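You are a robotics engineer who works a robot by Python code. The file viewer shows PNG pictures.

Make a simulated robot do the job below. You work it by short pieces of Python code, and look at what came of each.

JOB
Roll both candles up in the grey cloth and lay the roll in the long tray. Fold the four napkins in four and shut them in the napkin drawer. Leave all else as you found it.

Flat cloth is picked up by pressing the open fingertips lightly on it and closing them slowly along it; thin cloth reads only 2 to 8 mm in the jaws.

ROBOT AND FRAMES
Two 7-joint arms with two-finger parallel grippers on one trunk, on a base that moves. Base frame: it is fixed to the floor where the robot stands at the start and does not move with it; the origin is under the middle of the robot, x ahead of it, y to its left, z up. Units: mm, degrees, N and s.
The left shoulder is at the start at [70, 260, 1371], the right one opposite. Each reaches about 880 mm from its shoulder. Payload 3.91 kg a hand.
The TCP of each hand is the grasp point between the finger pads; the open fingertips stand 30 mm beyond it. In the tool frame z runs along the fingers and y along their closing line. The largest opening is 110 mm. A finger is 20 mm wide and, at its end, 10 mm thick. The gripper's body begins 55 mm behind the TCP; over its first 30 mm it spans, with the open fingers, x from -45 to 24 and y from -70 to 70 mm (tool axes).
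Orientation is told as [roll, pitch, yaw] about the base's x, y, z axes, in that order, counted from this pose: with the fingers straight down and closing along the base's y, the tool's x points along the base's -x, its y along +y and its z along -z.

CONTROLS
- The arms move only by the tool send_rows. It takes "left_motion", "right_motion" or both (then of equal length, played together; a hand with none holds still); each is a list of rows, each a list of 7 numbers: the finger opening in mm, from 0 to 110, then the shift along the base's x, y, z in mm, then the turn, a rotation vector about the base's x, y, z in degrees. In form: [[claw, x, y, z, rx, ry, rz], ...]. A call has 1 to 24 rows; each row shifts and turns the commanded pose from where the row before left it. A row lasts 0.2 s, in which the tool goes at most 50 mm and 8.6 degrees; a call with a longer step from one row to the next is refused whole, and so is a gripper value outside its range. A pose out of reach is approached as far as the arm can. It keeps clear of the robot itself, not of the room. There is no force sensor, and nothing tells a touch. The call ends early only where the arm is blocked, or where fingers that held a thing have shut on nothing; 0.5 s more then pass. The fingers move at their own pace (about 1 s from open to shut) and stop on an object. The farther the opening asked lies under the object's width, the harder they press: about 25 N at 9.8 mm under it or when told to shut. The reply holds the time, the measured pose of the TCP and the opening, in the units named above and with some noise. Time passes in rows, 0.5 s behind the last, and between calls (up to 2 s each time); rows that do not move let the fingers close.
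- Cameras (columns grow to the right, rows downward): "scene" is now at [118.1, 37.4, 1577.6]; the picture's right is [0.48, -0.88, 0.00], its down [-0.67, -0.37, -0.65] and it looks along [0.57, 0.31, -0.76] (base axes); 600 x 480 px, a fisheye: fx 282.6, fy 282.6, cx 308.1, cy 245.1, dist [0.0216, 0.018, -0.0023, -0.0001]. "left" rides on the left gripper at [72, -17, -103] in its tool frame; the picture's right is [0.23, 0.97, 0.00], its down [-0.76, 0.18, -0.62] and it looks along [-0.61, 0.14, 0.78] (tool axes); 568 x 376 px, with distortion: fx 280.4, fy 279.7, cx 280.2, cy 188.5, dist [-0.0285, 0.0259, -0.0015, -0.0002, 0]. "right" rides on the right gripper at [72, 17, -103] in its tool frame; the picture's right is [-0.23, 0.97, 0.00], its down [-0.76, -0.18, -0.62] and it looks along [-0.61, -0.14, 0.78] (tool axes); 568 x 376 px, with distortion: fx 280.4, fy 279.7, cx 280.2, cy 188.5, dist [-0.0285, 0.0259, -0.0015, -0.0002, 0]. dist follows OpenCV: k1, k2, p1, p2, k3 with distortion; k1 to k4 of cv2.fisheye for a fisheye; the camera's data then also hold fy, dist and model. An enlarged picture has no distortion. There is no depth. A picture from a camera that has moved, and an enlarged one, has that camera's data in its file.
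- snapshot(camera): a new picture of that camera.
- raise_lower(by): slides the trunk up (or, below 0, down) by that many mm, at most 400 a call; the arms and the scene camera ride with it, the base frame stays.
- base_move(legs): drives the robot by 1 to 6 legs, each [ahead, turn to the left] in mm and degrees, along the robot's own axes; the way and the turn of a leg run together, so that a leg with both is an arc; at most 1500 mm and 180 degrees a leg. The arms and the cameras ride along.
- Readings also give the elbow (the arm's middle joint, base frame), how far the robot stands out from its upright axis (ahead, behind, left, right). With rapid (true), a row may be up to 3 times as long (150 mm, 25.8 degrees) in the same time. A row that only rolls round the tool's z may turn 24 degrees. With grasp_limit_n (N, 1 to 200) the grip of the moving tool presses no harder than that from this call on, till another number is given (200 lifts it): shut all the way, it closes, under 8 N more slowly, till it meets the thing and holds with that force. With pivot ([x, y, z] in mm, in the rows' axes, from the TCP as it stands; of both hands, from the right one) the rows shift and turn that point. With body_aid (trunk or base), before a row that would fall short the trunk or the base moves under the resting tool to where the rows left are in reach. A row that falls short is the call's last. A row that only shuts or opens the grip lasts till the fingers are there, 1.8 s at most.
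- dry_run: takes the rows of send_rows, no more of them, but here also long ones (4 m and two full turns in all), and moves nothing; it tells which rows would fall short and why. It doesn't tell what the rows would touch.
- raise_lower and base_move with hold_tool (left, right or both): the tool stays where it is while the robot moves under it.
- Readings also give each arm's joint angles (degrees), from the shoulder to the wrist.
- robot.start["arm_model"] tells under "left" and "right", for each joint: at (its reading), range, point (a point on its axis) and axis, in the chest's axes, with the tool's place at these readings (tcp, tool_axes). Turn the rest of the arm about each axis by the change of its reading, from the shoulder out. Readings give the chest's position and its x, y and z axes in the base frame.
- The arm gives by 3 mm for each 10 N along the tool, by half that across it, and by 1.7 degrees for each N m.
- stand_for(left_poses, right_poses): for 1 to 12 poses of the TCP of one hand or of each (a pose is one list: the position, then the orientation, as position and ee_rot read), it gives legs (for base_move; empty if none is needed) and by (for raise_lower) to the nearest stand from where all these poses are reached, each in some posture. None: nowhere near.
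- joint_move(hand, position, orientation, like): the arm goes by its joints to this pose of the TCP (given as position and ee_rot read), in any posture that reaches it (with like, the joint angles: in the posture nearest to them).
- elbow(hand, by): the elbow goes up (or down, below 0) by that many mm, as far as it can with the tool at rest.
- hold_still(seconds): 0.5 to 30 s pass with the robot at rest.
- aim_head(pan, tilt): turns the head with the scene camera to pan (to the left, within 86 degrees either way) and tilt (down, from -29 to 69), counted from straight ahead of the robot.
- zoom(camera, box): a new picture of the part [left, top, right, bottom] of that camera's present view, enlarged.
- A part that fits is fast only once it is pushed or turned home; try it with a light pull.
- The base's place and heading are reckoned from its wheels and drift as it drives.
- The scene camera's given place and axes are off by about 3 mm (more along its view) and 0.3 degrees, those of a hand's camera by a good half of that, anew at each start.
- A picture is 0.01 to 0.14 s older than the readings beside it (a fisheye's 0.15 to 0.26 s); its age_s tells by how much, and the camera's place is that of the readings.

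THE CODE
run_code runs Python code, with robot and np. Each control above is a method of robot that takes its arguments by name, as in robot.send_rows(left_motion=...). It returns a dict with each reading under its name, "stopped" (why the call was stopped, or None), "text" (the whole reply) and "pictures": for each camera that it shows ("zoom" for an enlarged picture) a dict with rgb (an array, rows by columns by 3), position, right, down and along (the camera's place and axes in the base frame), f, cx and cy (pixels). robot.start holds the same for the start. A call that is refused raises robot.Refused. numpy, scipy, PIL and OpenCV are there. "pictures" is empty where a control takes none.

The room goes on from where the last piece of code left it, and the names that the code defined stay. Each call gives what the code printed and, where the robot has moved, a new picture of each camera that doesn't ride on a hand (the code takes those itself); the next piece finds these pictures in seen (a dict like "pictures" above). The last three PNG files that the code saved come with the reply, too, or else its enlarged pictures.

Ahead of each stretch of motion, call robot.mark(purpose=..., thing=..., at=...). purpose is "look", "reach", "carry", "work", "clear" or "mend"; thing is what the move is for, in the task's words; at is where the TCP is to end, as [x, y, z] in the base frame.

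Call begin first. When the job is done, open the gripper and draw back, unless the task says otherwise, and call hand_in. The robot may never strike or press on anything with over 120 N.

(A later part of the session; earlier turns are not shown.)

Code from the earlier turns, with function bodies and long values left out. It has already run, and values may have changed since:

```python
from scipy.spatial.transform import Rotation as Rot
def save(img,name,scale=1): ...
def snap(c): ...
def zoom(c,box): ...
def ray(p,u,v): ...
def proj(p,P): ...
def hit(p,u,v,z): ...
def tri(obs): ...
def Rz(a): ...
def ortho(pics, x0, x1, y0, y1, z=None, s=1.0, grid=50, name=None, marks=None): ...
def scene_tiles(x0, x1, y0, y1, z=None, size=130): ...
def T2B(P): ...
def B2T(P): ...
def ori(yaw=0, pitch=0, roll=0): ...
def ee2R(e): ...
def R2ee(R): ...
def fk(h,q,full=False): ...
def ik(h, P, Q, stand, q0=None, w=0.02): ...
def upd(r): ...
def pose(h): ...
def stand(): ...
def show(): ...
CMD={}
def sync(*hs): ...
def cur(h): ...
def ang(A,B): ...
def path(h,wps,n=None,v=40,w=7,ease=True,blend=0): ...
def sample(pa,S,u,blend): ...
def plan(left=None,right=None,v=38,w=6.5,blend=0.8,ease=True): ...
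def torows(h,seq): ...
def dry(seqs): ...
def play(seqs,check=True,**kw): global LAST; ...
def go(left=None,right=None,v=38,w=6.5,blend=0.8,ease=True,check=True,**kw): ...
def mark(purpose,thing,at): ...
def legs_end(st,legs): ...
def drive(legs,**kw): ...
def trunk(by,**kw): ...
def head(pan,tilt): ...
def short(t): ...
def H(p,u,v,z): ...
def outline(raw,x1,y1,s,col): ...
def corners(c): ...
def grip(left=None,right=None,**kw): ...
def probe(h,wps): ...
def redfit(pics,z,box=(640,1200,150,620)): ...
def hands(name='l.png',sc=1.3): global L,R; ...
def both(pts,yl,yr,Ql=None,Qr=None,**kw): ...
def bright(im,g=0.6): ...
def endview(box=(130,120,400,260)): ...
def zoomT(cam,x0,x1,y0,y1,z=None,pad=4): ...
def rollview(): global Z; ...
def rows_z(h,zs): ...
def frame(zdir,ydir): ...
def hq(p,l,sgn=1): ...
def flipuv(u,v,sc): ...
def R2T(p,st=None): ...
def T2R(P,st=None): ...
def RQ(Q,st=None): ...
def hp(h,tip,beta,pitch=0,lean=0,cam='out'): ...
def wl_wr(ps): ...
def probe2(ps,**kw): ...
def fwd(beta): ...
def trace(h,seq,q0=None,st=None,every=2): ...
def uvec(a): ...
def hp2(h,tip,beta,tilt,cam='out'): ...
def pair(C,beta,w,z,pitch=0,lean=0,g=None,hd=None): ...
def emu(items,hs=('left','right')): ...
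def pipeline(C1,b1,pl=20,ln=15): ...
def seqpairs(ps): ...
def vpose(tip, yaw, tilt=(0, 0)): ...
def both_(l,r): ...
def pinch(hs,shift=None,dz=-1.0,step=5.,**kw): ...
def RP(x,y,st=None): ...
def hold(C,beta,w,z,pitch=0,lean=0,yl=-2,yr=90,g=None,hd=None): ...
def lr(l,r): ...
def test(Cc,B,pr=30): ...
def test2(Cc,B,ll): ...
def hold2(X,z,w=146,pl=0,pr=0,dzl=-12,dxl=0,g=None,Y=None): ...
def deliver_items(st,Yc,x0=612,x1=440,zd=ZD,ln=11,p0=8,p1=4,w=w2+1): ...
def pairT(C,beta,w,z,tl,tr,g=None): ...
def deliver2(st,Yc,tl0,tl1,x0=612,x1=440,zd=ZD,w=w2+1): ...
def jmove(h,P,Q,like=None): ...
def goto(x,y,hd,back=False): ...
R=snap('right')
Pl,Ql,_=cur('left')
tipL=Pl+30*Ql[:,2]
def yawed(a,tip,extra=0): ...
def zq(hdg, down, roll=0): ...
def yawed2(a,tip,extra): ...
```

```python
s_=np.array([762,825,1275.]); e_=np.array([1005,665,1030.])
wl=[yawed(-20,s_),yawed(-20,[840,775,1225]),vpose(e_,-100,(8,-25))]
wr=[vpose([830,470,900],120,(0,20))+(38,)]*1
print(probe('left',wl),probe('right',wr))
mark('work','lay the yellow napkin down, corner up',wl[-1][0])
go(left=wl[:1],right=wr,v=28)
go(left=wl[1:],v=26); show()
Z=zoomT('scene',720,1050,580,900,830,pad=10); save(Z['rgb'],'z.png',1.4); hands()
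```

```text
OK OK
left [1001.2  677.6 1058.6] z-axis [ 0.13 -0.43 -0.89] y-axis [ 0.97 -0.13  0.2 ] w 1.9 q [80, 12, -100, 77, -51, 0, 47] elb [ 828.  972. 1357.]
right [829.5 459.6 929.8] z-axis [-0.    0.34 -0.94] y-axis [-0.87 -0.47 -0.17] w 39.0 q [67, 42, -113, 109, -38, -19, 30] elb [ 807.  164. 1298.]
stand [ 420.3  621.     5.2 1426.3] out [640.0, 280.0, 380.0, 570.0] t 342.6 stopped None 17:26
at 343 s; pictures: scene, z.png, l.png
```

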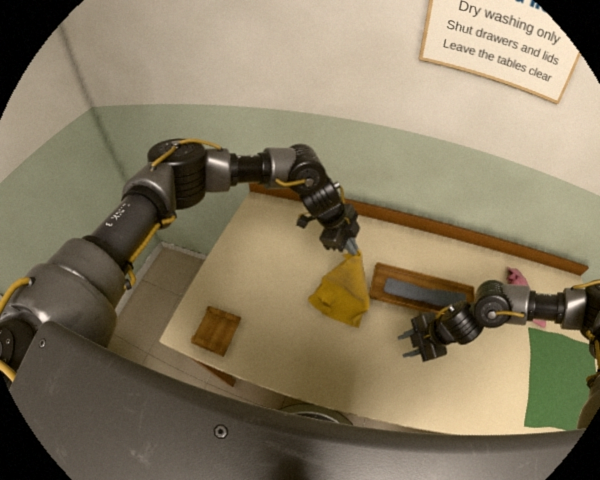

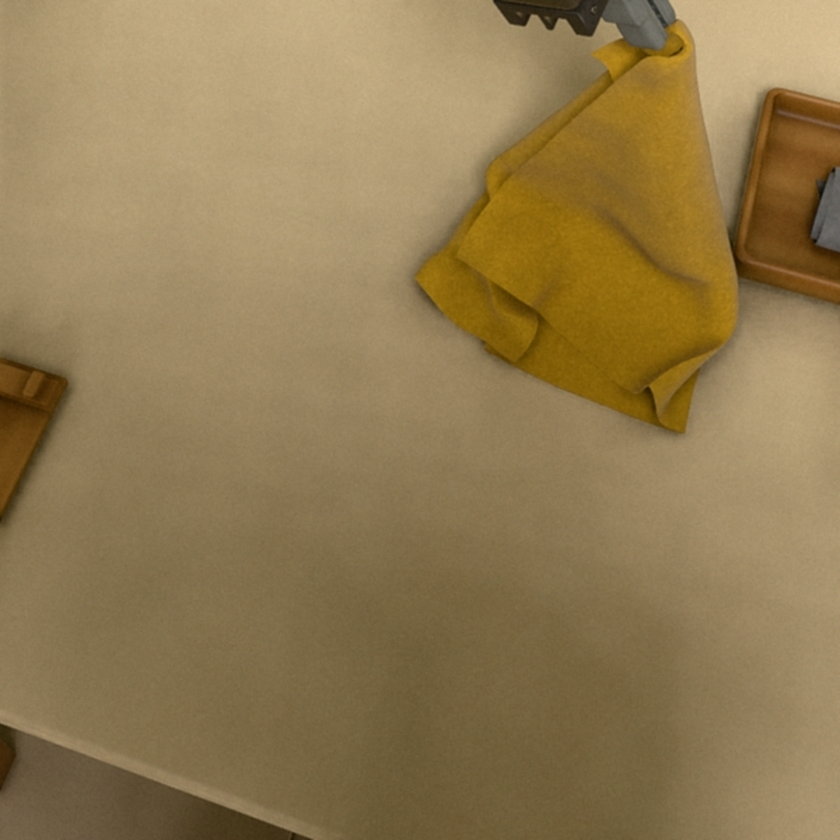

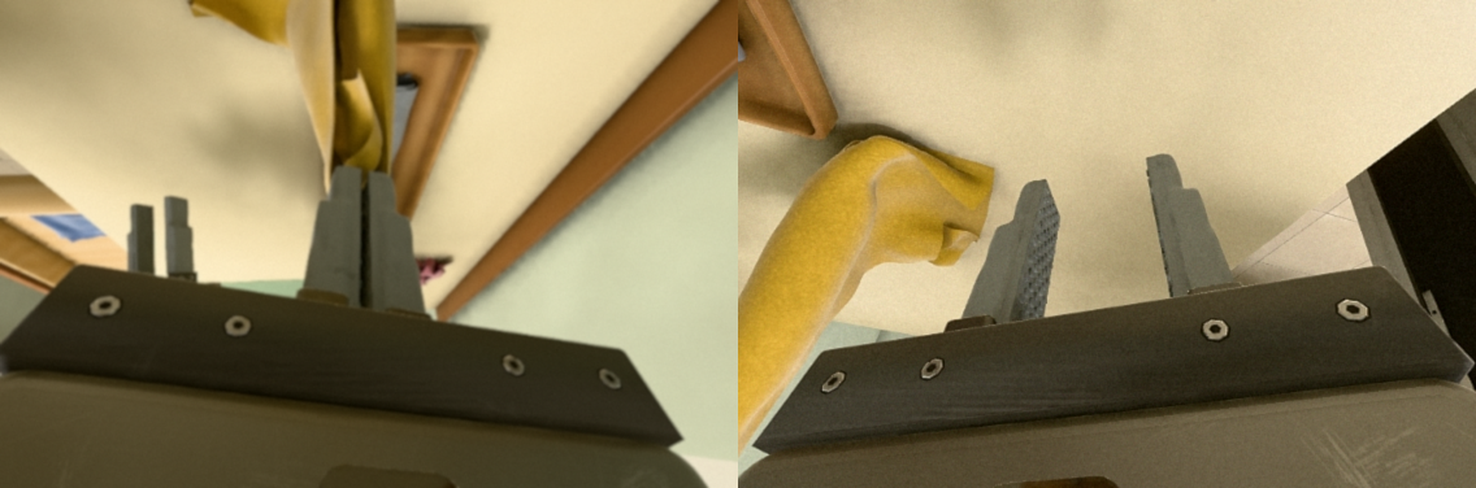

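```python
Za=zoom('scene',[300,275,355,330]); Zb=zoom('right',[120,160,210,220])
save(Za['rgb'],'z.png',1.3); save(Zb['rgb'],'l.png',1.3)
```

```text
at 343 s; pictures: z.png, l.png
```

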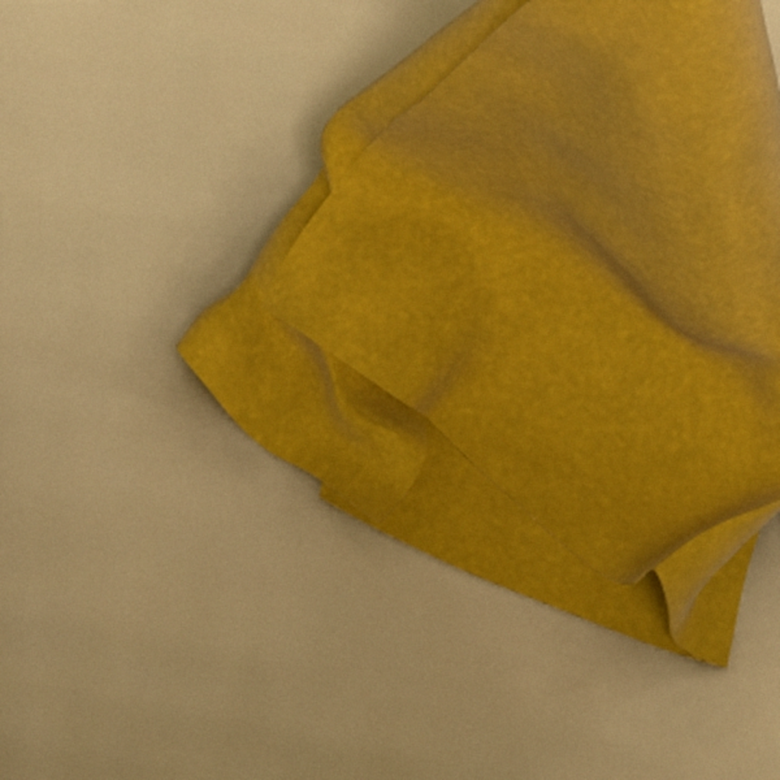

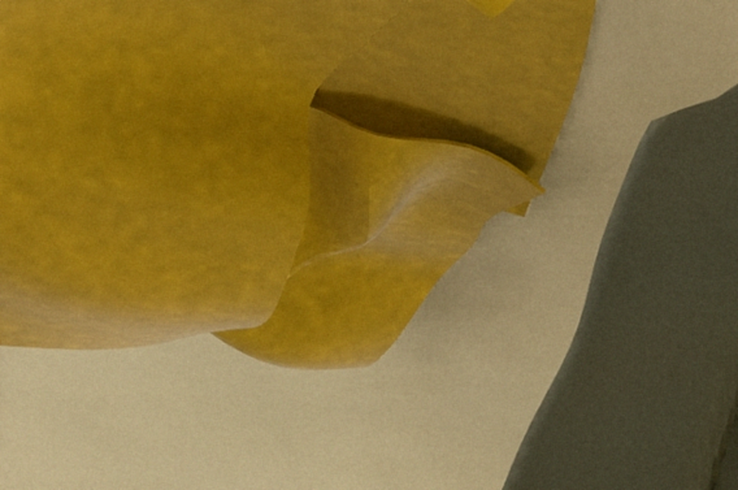

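```python
X,e=tri([(Za,265/1.3,300/1.3),(Zb,268/1.3,322/1.3)]); E1=B2T(X); print(E1,e)
X,e=tri([(Za,400/1.3,500/1.3),(Zb,543/1.3,191/1.3)]); print('E2',B2T(X),e)
ortho(Za,820,1020,600,820,z=E1[2],s=4,grid=10,name='a.png')
```

```text
[953.94 751.81 821.12] [4.183028267328794, 4.1830282673287975]
E2 [906.61 695.23 814.12] [3.5796432689759654, 3.579643268975582]
at 343 s; pictures: a.png
```

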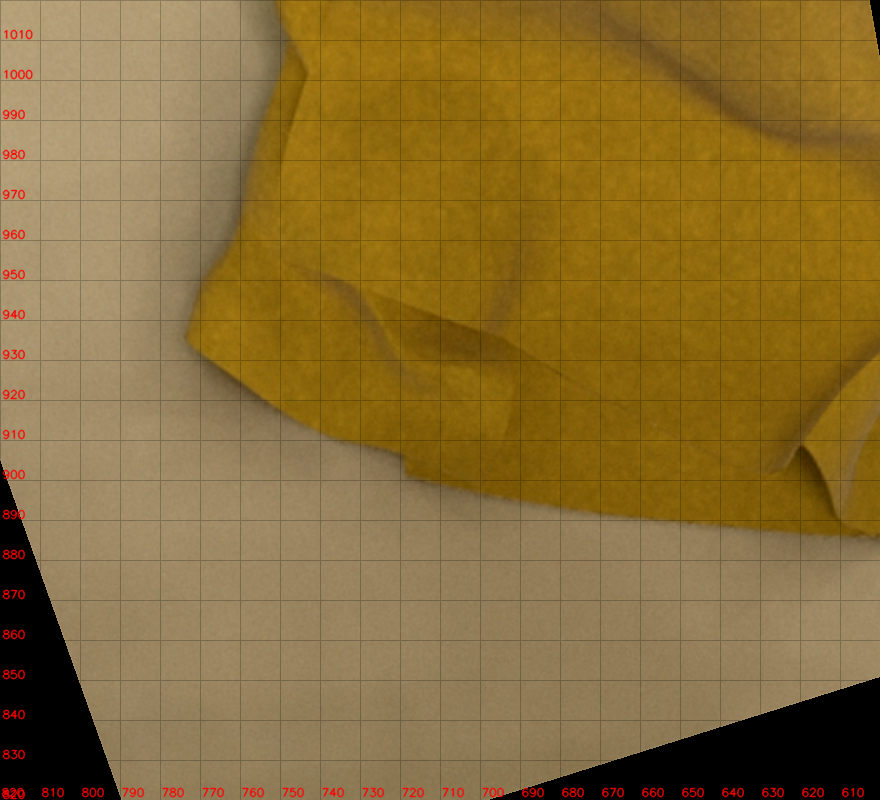

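```python
SD=stand(); SD2=(SD[0],SD[1],SD[2],SD[3]-75)
wl=[vpose([1085,730,925],-100,(18,-18)),vpose([1090,860,870],-100,(16,-8)),vpose([1010,1030,838],-100,(4,-4))]
print(emu([(SD2,{'left':x+(0,),'right':vpose([830,480,880],140,(0,10))+(38,)}) for x in wl]))
mark('work','draw the yellow napkin out along its edge',wl[-1][0])
go(left=[vpose([1045,680,1035],-100,(14,-22))],right=[vpose([830,480,955],140,(0,10))],v=25)
trunk(-75)
go(left=wl,v=26,blend=1.5); show()
Z=zoomT('scene',820,1120,600,1060,815,pad=5); save(Z['rgb'],'z.png',1.4)
```

```text
every row is in reach
left [1007.4 1031.3  867.2] z-axis [ 0.07 -0.07 -0.99] y-axis [ 0.98 -0.17  0.09] w 1.9 q [77, 28, -119, 52, -49, 12, 17] elb [ 785. 1068. 1258.]
right [829.7 474.3 910.5] z-axis [ 0.    0.17 -0.98] y-axis [-0.64 -0.75 -0.13] w 39.0 q [79, 33, -116, 117, -54, -22, 32] elb [ 852.  215. 1273.]
stand [ 420.6  620.6    5.2 1351.6] out [680.0, 280.0, 490.0, 520.0] t 349.9 stopped None 17:28
at 350 s; pictures: scene, z.png
```

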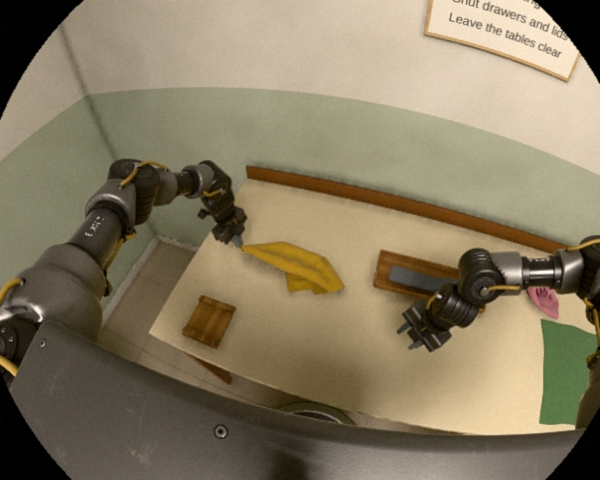

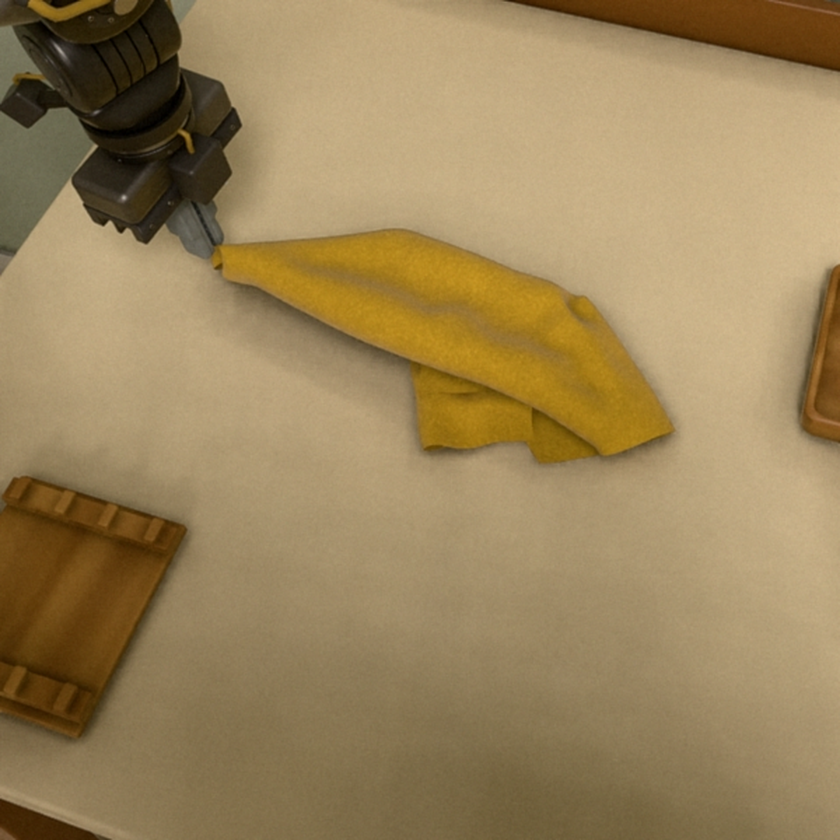

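```python
import inspect
names=['snap','zoom','zoomT','scene_tiles','ortho','outline','save','bright','hands','ray','proj','hit','H','tri','T2B','B2T','R2T','T2R','RQ','RP','stand','show','pose','cur','sync','upd','ori','vpose','hp2','pair','pairT','hold','lr','wl_wr','seqpairs','fwd','uvec','zq','hq','plan','play','go','probe','probe2','emu','grip','pinch','mark','drive','goto','trunk','head','jmove','ik','fk','trace']
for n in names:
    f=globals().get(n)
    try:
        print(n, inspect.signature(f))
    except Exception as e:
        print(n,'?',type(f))
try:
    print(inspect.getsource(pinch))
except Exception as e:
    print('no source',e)
show()
```

```text
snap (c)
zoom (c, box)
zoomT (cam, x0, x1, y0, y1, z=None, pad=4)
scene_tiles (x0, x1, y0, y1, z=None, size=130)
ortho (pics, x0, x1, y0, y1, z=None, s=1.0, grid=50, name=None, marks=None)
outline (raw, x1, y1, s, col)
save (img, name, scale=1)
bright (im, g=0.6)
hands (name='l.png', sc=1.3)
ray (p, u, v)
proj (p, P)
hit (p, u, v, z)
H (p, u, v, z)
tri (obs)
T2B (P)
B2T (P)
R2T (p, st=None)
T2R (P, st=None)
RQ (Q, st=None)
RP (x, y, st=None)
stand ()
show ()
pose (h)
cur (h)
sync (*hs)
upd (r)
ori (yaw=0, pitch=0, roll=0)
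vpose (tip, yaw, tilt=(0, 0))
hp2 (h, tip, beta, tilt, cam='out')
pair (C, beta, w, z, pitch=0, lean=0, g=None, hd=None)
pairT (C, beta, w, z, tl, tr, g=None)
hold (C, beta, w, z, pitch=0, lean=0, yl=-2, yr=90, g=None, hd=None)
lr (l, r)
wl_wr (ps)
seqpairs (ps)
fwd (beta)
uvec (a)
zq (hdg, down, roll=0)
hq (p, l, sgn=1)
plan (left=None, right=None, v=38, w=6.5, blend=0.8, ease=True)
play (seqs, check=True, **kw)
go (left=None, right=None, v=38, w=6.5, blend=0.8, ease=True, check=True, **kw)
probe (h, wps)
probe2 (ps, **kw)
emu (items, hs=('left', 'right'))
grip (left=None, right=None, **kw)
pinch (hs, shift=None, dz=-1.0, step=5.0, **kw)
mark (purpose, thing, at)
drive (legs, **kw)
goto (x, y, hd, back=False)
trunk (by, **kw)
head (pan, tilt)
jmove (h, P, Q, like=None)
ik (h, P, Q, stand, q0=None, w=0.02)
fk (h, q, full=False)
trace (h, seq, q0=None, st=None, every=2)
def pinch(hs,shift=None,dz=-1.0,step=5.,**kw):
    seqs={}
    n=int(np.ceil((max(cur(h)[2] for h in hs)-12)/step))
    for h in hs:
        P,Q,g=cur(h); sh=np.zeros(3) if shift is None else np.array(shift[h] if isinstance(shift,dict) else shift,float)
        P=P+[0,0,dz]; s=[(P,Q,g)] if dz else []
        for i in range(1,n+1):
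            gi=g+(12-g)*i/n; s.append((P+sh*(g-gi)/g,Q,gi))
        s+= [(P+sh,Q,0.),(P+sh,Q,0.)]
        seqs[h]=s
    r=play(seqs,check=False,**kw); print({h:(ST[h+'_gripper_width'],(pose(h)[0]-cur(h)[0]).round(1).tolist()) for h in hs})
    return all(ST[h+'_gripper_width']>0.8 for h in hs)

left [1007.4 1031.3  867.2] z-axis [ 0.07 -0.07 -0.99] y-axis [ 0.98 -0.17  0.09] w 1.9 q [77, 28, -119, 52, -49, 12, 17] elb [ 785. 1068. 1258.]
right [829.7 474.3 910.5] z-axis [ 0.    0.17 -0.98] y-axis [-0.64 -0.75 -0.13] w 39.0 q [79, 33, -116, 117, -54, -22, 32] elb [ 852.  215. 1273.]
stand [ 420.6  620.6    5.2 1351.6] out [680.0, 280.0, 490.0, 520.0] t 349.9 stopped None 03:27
at 350 s; pictures: none, as the robot has not moved
```

```python
tl=scene_tiles(780,1200,580,1120)
raw=ortho(tl,780,1200,580,1120,s=2.0,name='o.png')
hands('l.png')
S=snap('scene'); save(S['rgb'],'s.png',1.8)
```

```text
at 350 s; pictures: o.png, l.png, s.png
```

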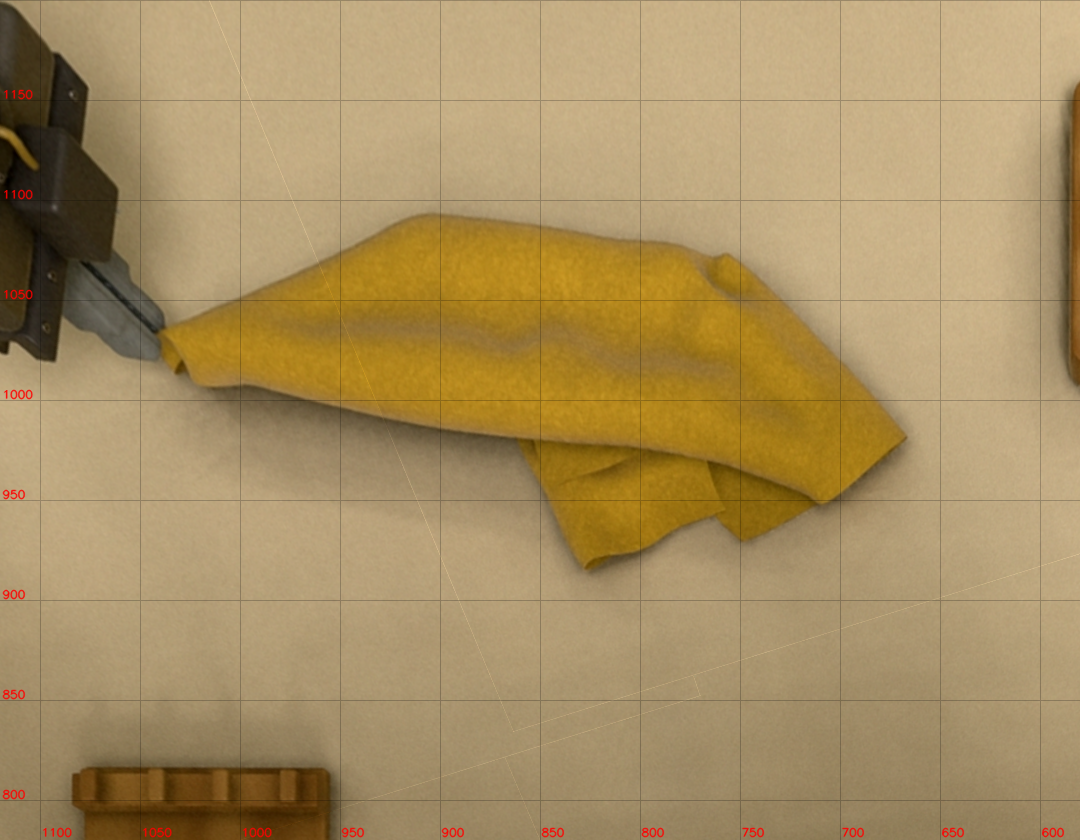

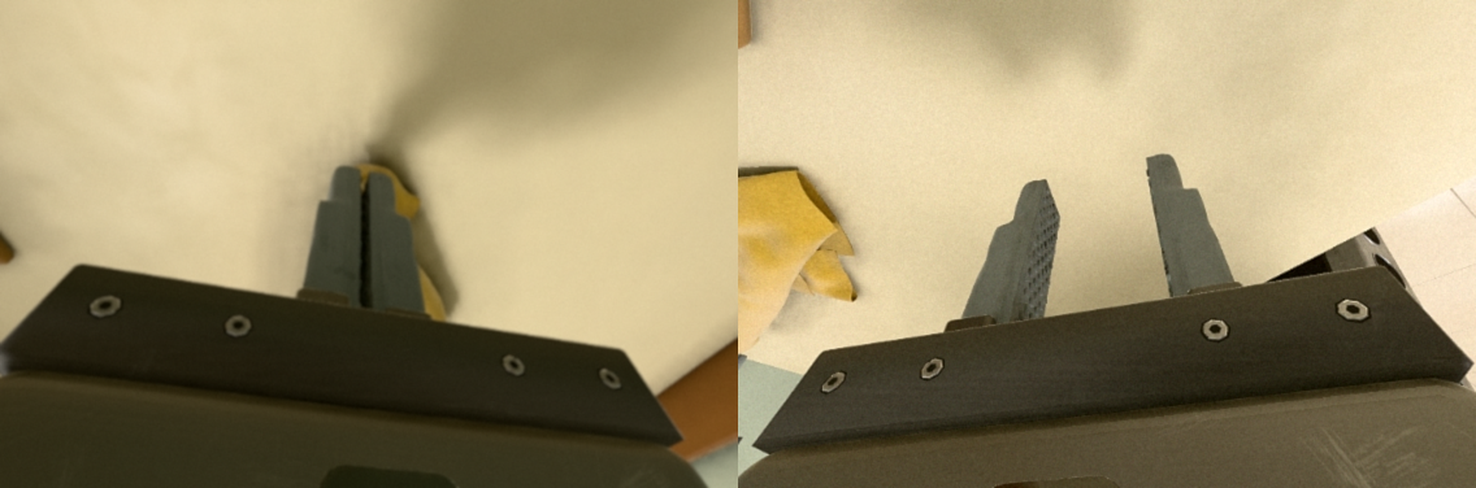

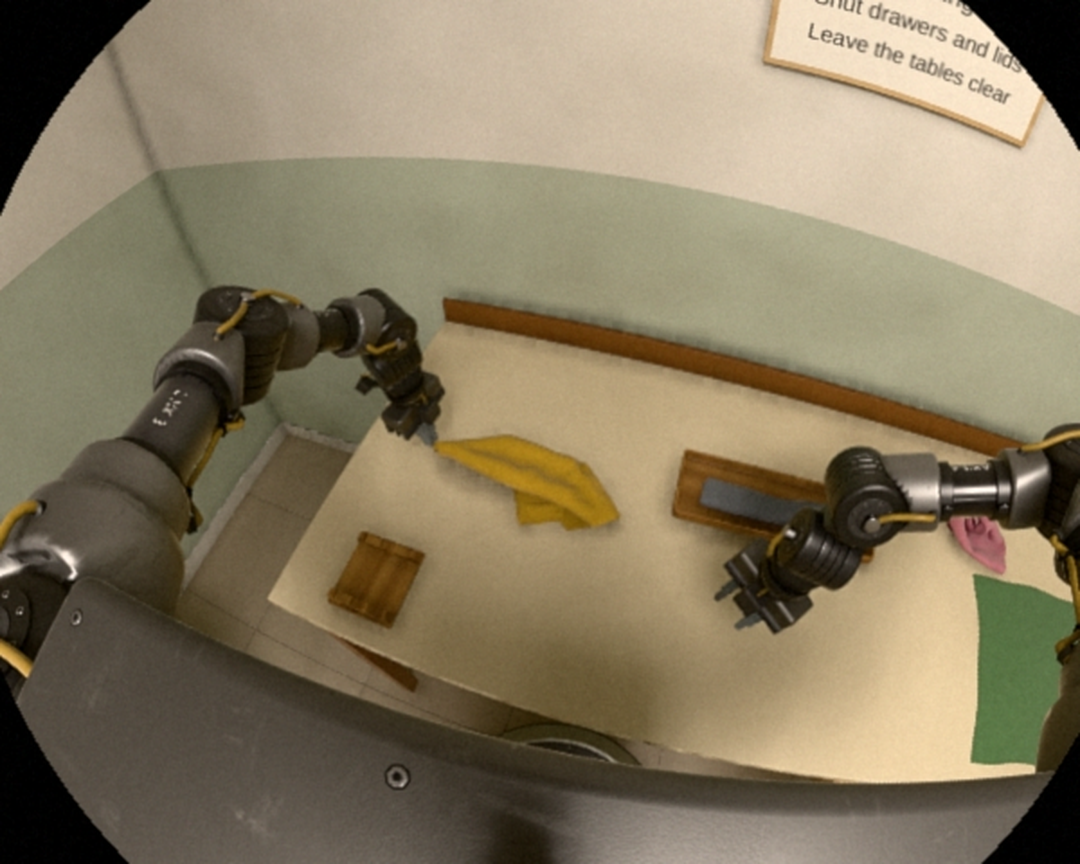

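```python
Z=zoomT('scene',900,1090,650,880); save(bright(Z['rgb'],0.7),'z1.png',1.6)
print(Z['rgb'].shape)
Z2=zoom('right',[0,110,120,270]); save(Z2['rgb'],'z2.png',1.3)
Z3=zoomT('scene',970,1100,880,1090); save(bright(Z3['rgb'],0.7),'z3.png',1.3)
```

```text
(600, 600, 3)
at 350 s; pictures: z1.png, z2.png, z3.png
```

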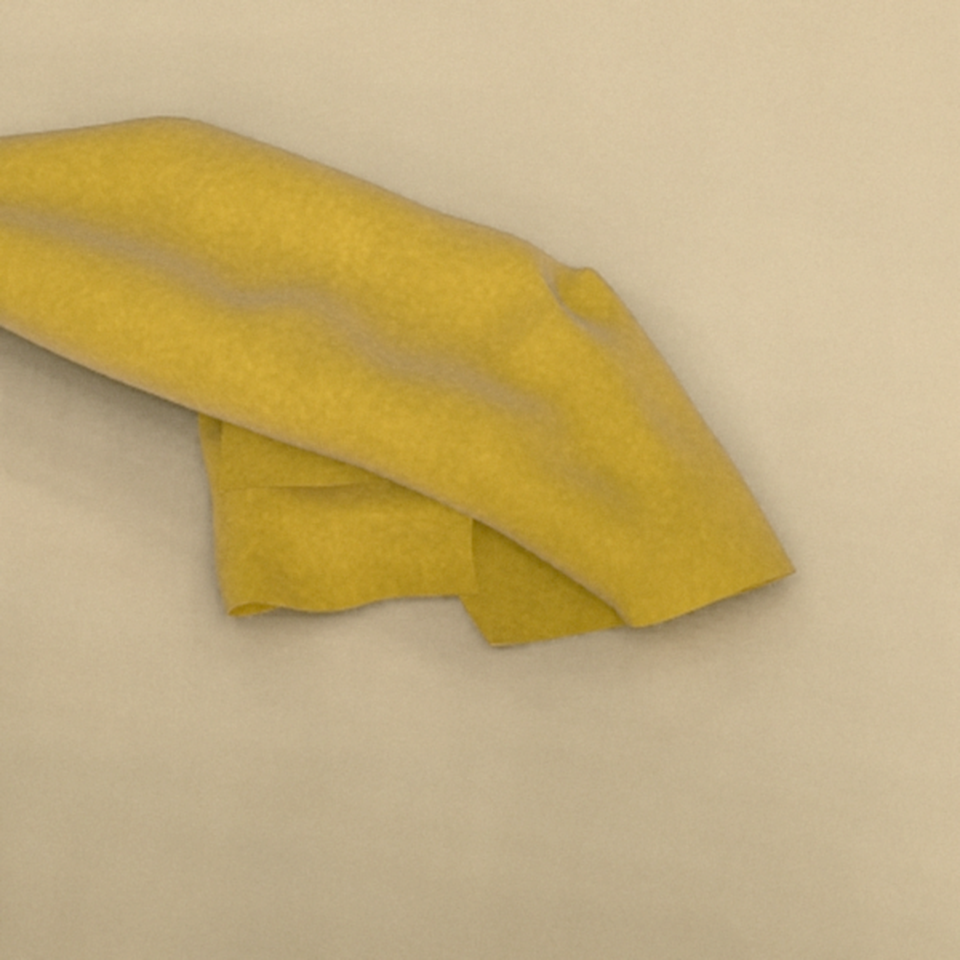

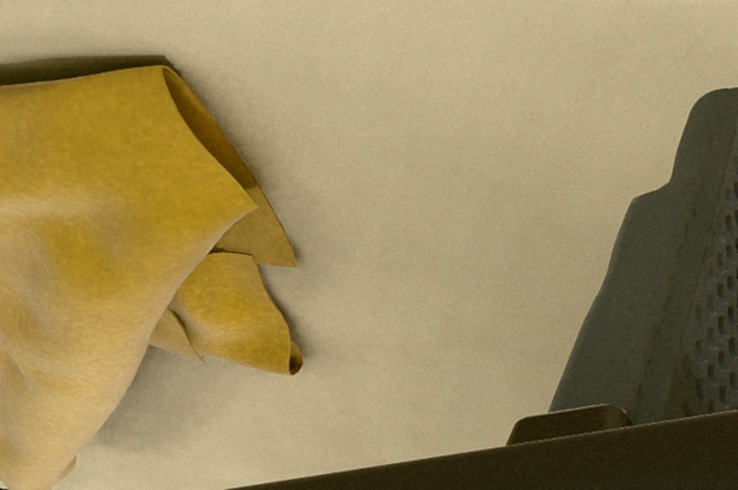

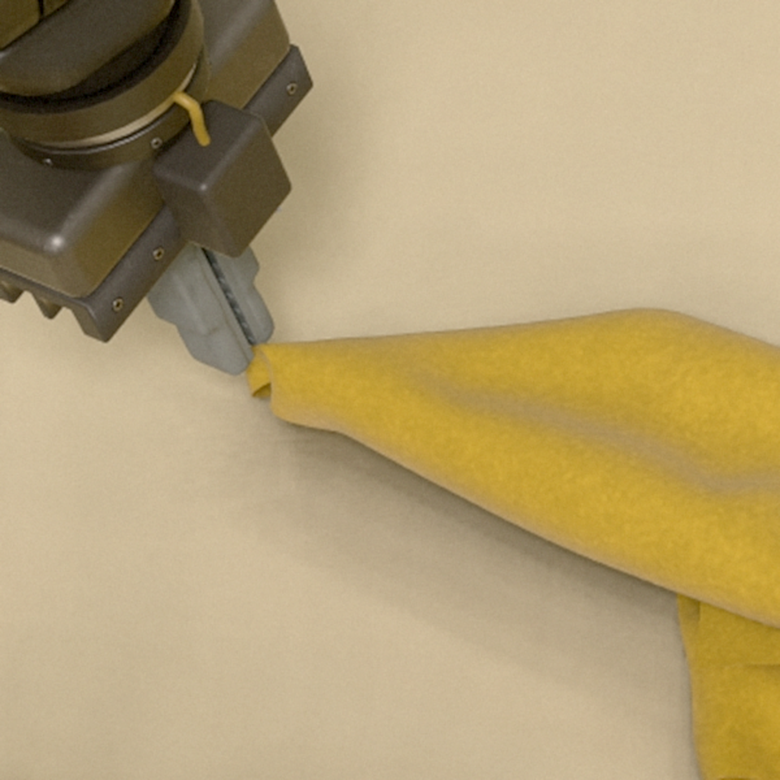

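```python
def t2(a,b):
    X,e=tri([(Z,a[0]/1.6,a[1]/1.6),(Z2,b[0]/1.3,b[1]/1.3)]); return B2T(X).round(1),np.round(e,1)
for n,a,b in [('A',(794,572),(165,66)),('B',(636,627),(258,207)),('C',(493,646),(297,266)),('D',(476,594),(253,255)),('F',(230,614),(292,374)),('G',(219,491),(203,360))]:
    print(n,*t2(a,b))
```

```text
A [978.4 666.2 806.5] [0.4 0.4]
B [942.4 707.  813.3] [0. 0.]
C [927.5 747.  805.7] [0.1 0.1]
D [944.  757.3 803.2] [0.1 0.1]
F [913.1 825.3 811.1] [1.7 1.7]
G [949.2 842.2 813.3] [0.1 0.1]
at 350 s; pictures: none, as the robot has not moved
```

```python
D_=np.array([944.,757.3]); F_=np.array([913.1,825.3]); eD=(F_-D_)/np.linalg.norm(F_-D_); nD=np.array([eD[1],-eD[0]])
cD=D_+31*eD+11*nD; print(cD,np.degrees(np.arctan2(nD[1],nD[0])))
def hold3(X,z,yl,yr,w=146,pl=0,pr=0,Y=760,g=None,hd=22,dzl=0,dxl=0):
    return {'left':vpose([X+dxl,Y+w,z+dzl],yl,pl*uvec(hd))+(g,),'right':vpose([X,Y-w,z],yr,pr*uvec(hd))+(g,)}
for hd in (18,22,26):
    sa=(420.6,620.6,hd,1351.6); sh=(420.6,620.6,hd,1428)
    Lp=cur('left')[:2]
    it=[(sa,lr(Lp,vpose([*cD,850],204))),(sa,lr(Lp,vpose([*cD,800],204))),
        (sh,hold3(960,1000,-110,235,130,15,10,850,hd=hd)),
        (sh,hold3(950,1160,-135,270,146,40,30,hd=hd)),
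        (sh,hold3(850,1060,-180,270,146,30,20,hd=hd)),
        (sh,hold3(740,975,-180,270,146,15,10,hd=hd)),
        (sa,hold3(900,810,-180,270,146,0,0,hd=hd))]
    print(hd,emu(it))
```

```text
[941.19 790.07] 24.437606217615567
18 every row is in reach
22 every row is in reach
26 left hand would fall short: row 1, 2 (row 1: the arm is stretched; short by 38.0 mm and 3.0 degrees; another posture of the arm reaches the last pose
at 350 s; pictures: scene
```

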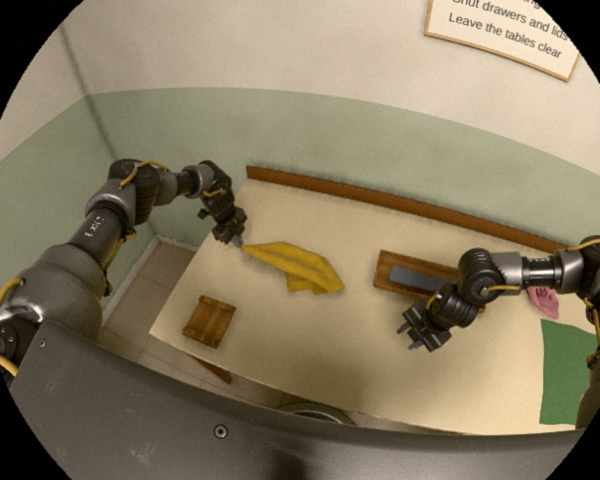

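```python
Pp,Qp=vpose([*cD,850],204)
mark('reach','second corner of the yellow napkin',vpose([*cD,800],204)[0])
drive([[0,14]],hold_tool='left'); CMD['left'][2]=0.
show()
print(probe('right',[(Pp,Qp,36)]))
go(right=[(Pp,Qp,36)])
show(); hands()
Z=zoomT('scene',880,1090,650,880); save(bright(Z['rgb'],0.7),'z1.png',1.4)
```

```text
left [1007.1 1032.1  867.4] z-axis [ 0.07 -0.07 -1.  ] y-axis [ 0.98 -0.17  0.08] w 1.9 q [73, 0, -140, 19, -44, 38, 17] elb [ 758.  973. 1218.]
right [850.2 558.6 910.9] z-axis [-0.04  0.17 -0.98] y-axis [-0.48 -0.87 -0.13] w 39.0 q [79, 33, -116, 117, -54, -21, 32] elb [ 925.  309. 1272.]
stand [ 420.5  620.9   16.8 1350.3] out [740.0, 280.0, 330.0, 520.0] t 352.8 stopped None 03:32
OK
left [1007.1 1031.8  867.3] z-axis [ 0.07 -0.07 -1.  ] y-axis [ 0.98 -0.17  0.08] w 1.9 q [73, 0, -140, 19, -44, 38, 17] elb [ 757.  973. 1218.]
right [941.  790.3 880.6] z-axis [-0.  0. -1.] y-axis [ 0.41 -0.91 -0.  ] w 36.0 q [80, -13, -126, 54, -56, 11, -24] elb [ 872.  597. 1268.]
stand [ 420.5  620.7   16.8 1350.4] out [740.0, 280.0, 330.0, 330.0] t 355.4 stopped None 03:32
at 355 s; pictures: scene, l.png, z1.png
```

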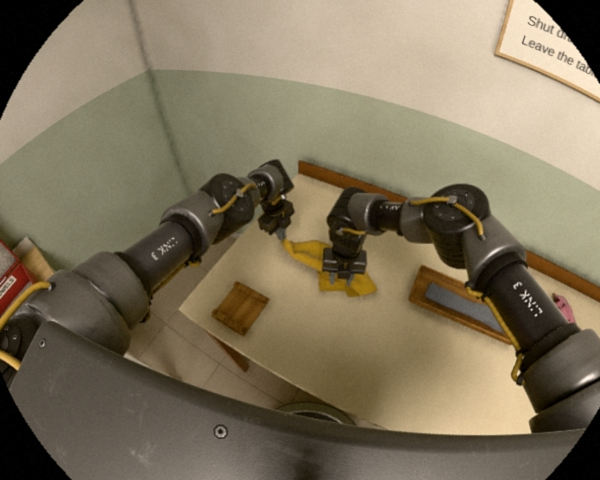

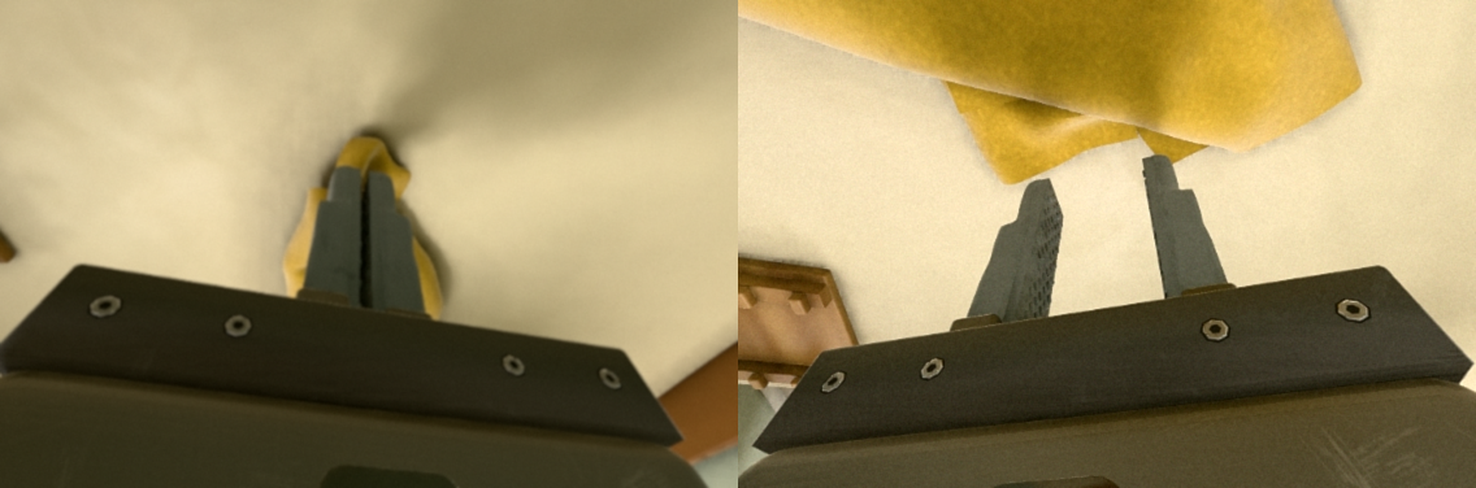

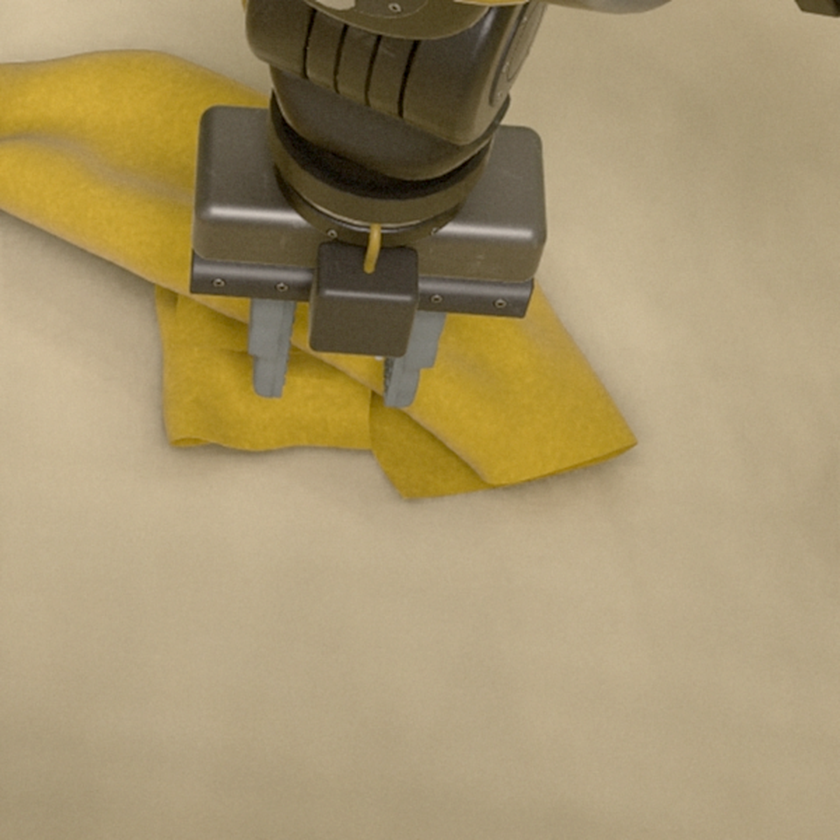

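```python
Zr=zoom('right',[140,30,380,190]); save(Zr['rgb'],'z2.png',1.6)
def tipmarks(c,yaw,g):
    u=uvec(yaw); v=uvec(yaw+90); return [np.array(c[:2])+a*u+s*b*v for a in(-10,10) for s in(-1,1) for b in(g/2,g/2+10)]
ortho([Zr],890,1010,720,870,z=804,s=6,grid=10,name='o.png',marks=tipmarks(cD,204,36))
ortho([Z],890,1010,720,870,z=804,s=6,grid=10,name='o2.png',marks=tipmarks(cD,204,36))
```

```text
at 355 s; pictures: z2.png, o.png, o2.png
```

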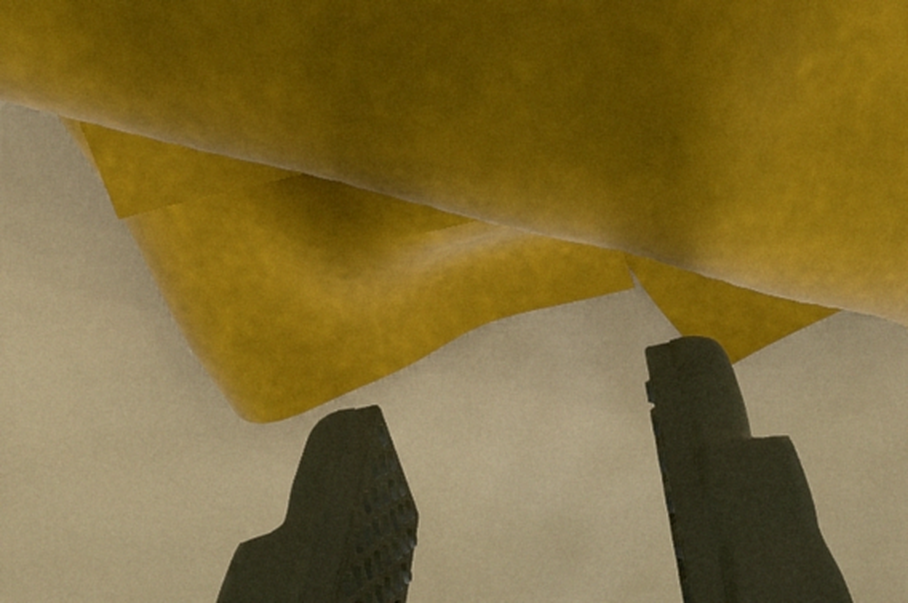

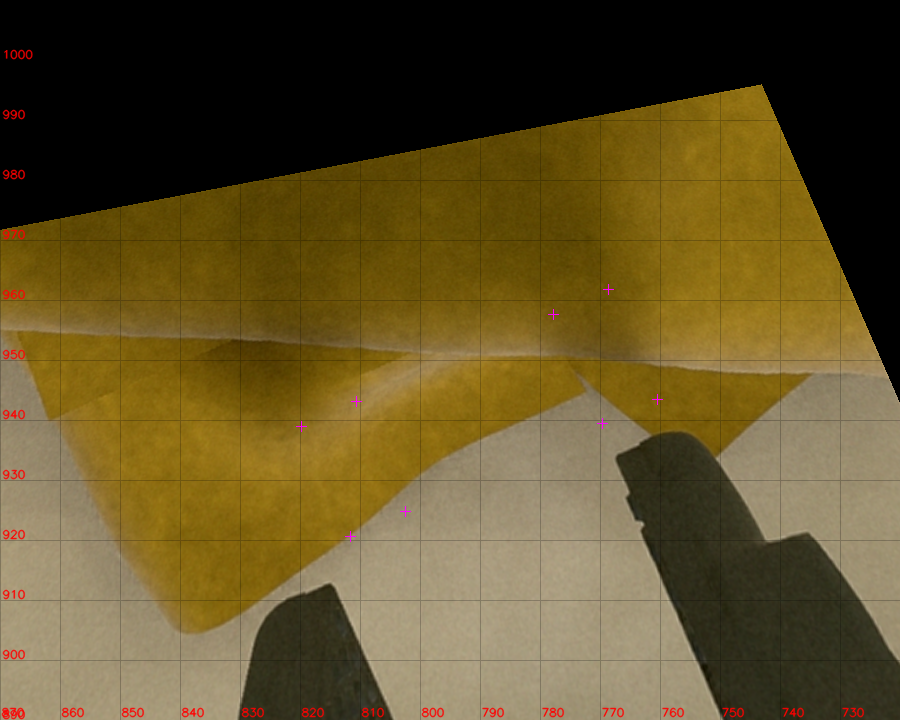

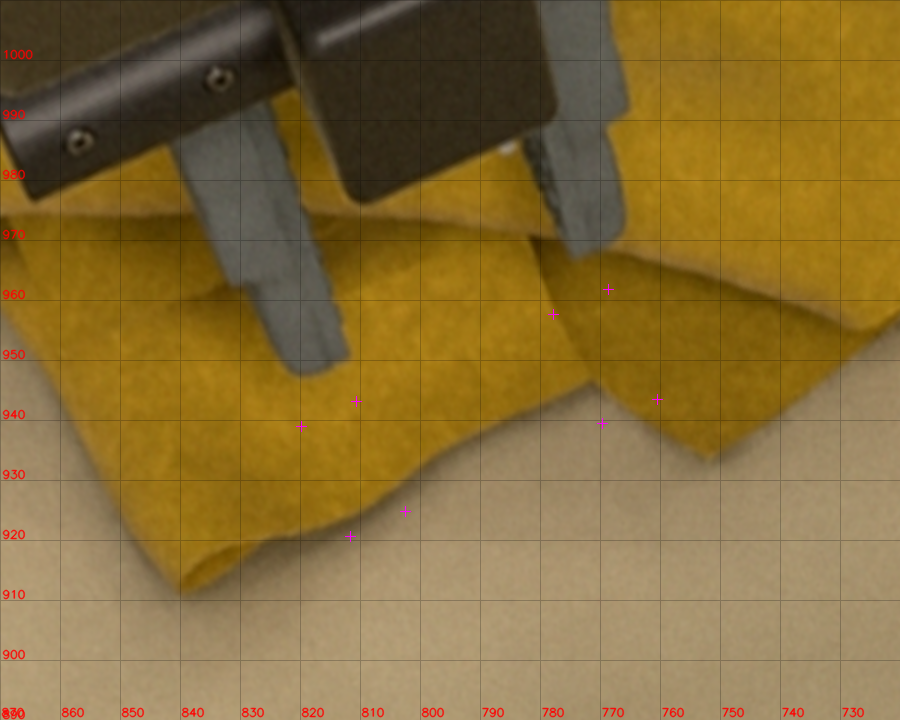

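```python
D_=np.array([945.,772.5]); eD=uvec(117); nD=uvec(27)
cD=D_+32*eD+9.5*nD; print(cD)
P1,Q1=vpose([*(cD-4*nD),822],207,1.0*eD); P2,Q2=vpose([*cD,806],207,1.0*eD); P3,_=vpose([*cD,800.5],207,1.0*eD)
mark('reach','second corner of the yellow napkin',P3)
go(right=[(P1,Q1,35),(P2,Q2,35),(P3,Q2,35)],v=14,blend=0.4)
print(pose('right')[0]-cur('right')[0])
Zr=zoom('right',[140,30,380,190]); save(bright(Zr['rgb'],.7),'z2.png',1.6)
Z=zoomT('scene',890,1020,720,870); save(bright(Z['rgb'],0.7),'z1.png',1.2)
```

```text
[938.94 805.33]
[ 0.16 -0.33  1.6 ]
at 357 s; pictures: scene, z2.png, z1.png
```

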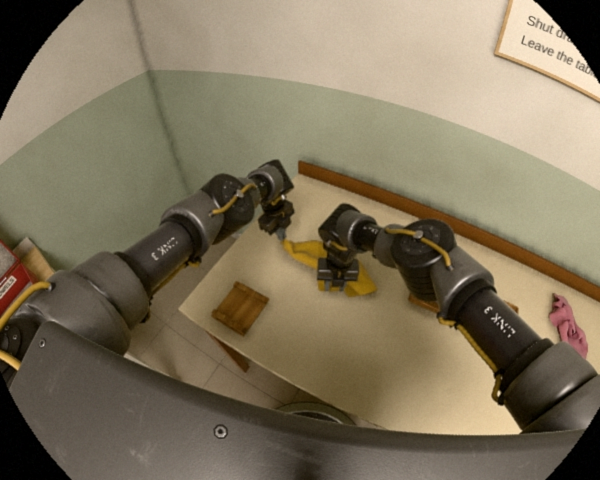

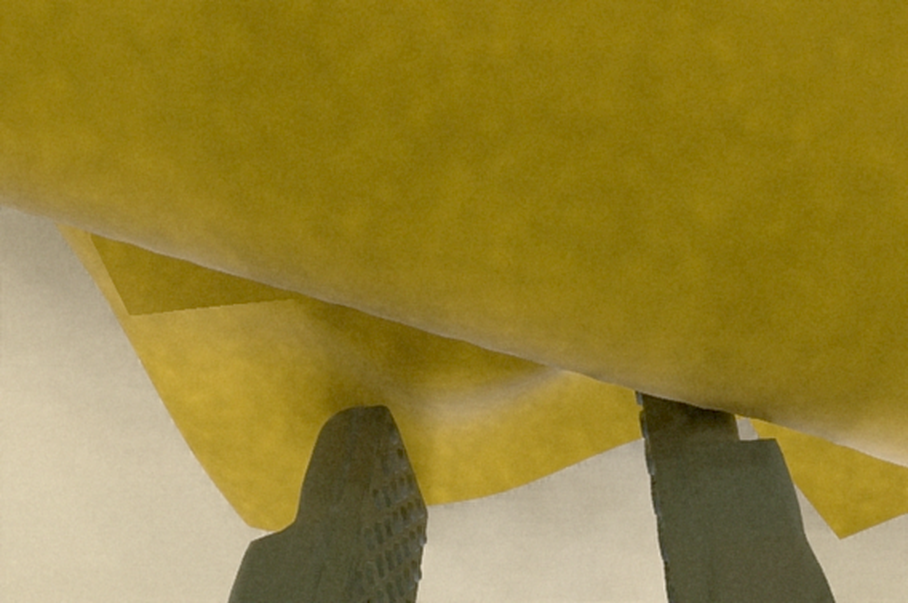

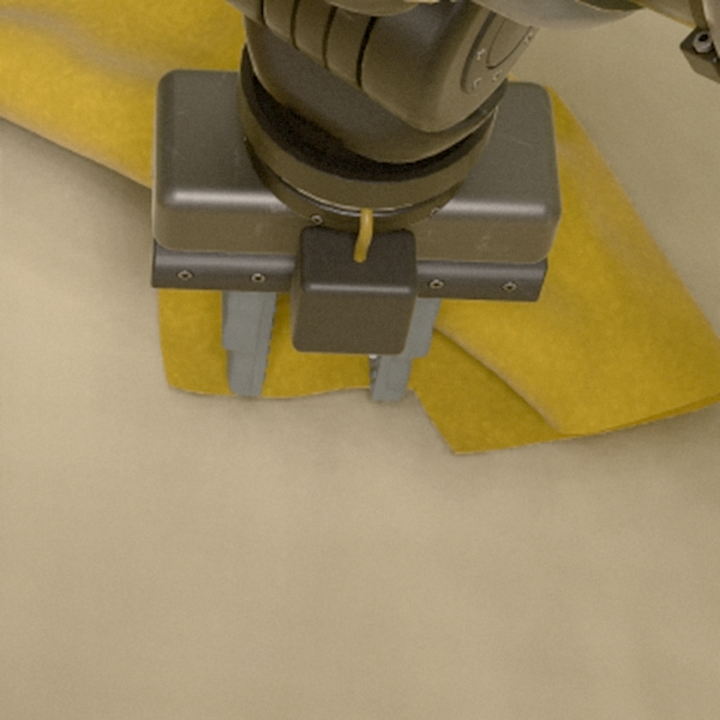

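```python
mark('work','second corner of the yellow napkin',cur('right')[0])
ok=pinch(['right']); print(ok)
Zr=zoom('right',[140,30,380,190]); save(bright(Zr['rgb'],.7),'z2.png',1.6)
Z=zoomT('scene',890,1020,720,870); save(bright(Z['rgb'],0.7),'z1.png',1.2)
```

```text
{'right': (3.7, [-0.1, -0.0, 2.4])}
True
at 365 s; pictures: scene, z2.png, z1.png
```

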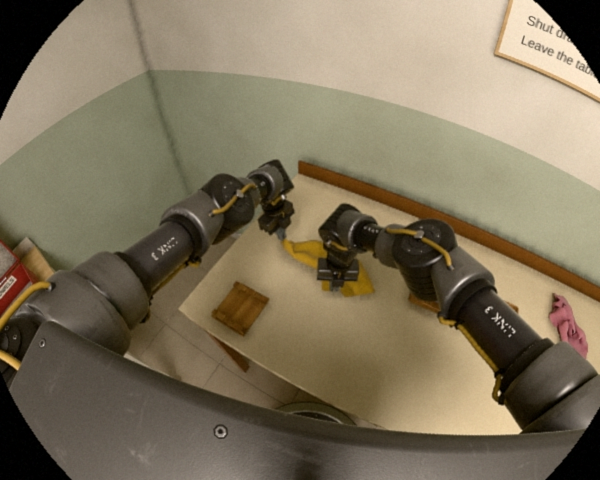

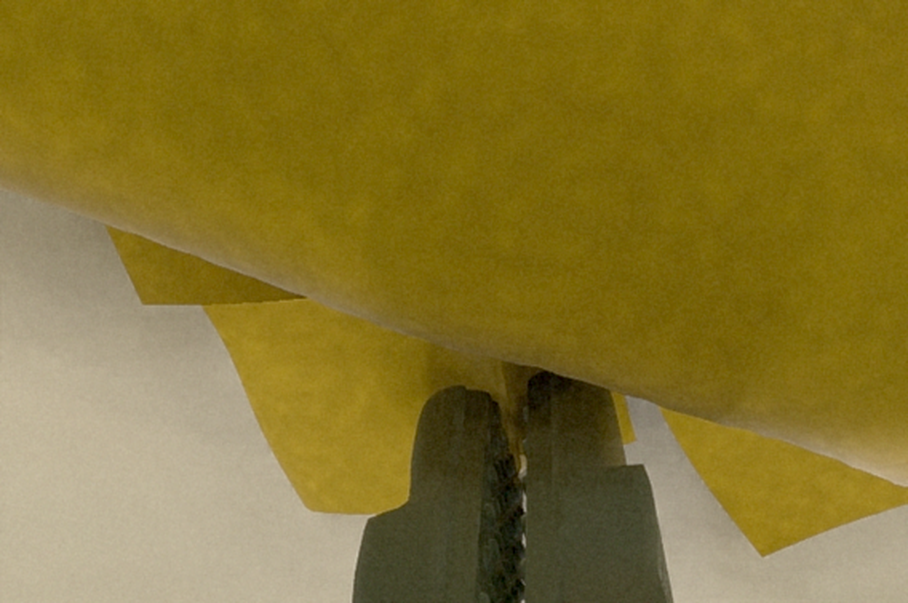

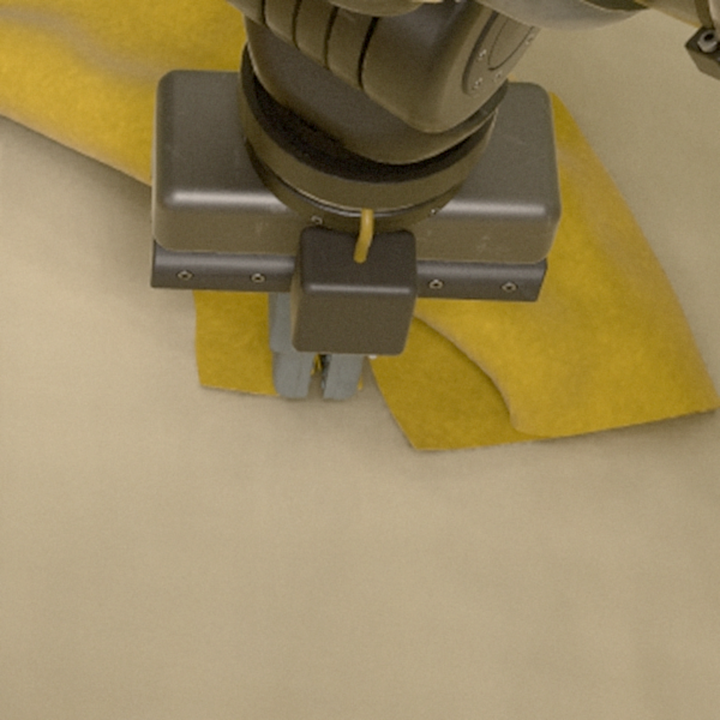

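```python
hd=stand()[2]
p1=lr(vpose([990,1020,850],-100,(4,-4)),vpose([922,798,830],210))
p2=lr(vpose([900,975,900],-105,(4,0)),vpose([850,735,900],240))
p3=lr(vpose([870,930,1000],-110,12*uvec(hd)),vpose([855,670,1000],262,10*uvec(hd)))
print(probe2([p1,p2,p3]))
mark('work','yellow napkin (lift it by two corners)',p3['left'][0])
go(**wl_wr([p1,p2,p3]),v=30)
show(); hands()
Z=zoomT('scene',760,1100,600,1020,z=900); save(bright(Z['rgb'],0.7),'z1.png',1.5)
```

```text
OK
left [ 863.7  928.  1029.1] z-axis [ 0.2   0.06 -0.98] y-axis [ 0.92 -0.34  0.17] w 1.9 q [94, 24, -109, 109, -72, -14, 48] elb [ 718. 1114. 1363.]
right [ 850.   668.5 1030.1] z-axis [ 0.17  0.05 -0.98] y-axis [ 0.98 -0.14  0.16] w 1.9 q [100, 7, -116, 120, -67, -13, -44] elb [ 926.  486. 1400.]
stand [ 420.5  621.3   16.8 1349.1] out [560.0, 280.0, 460.0, 350.0] t 368.1 stopped None 03:34
at 368 s; pictures: scene, l.png, z1.png
```

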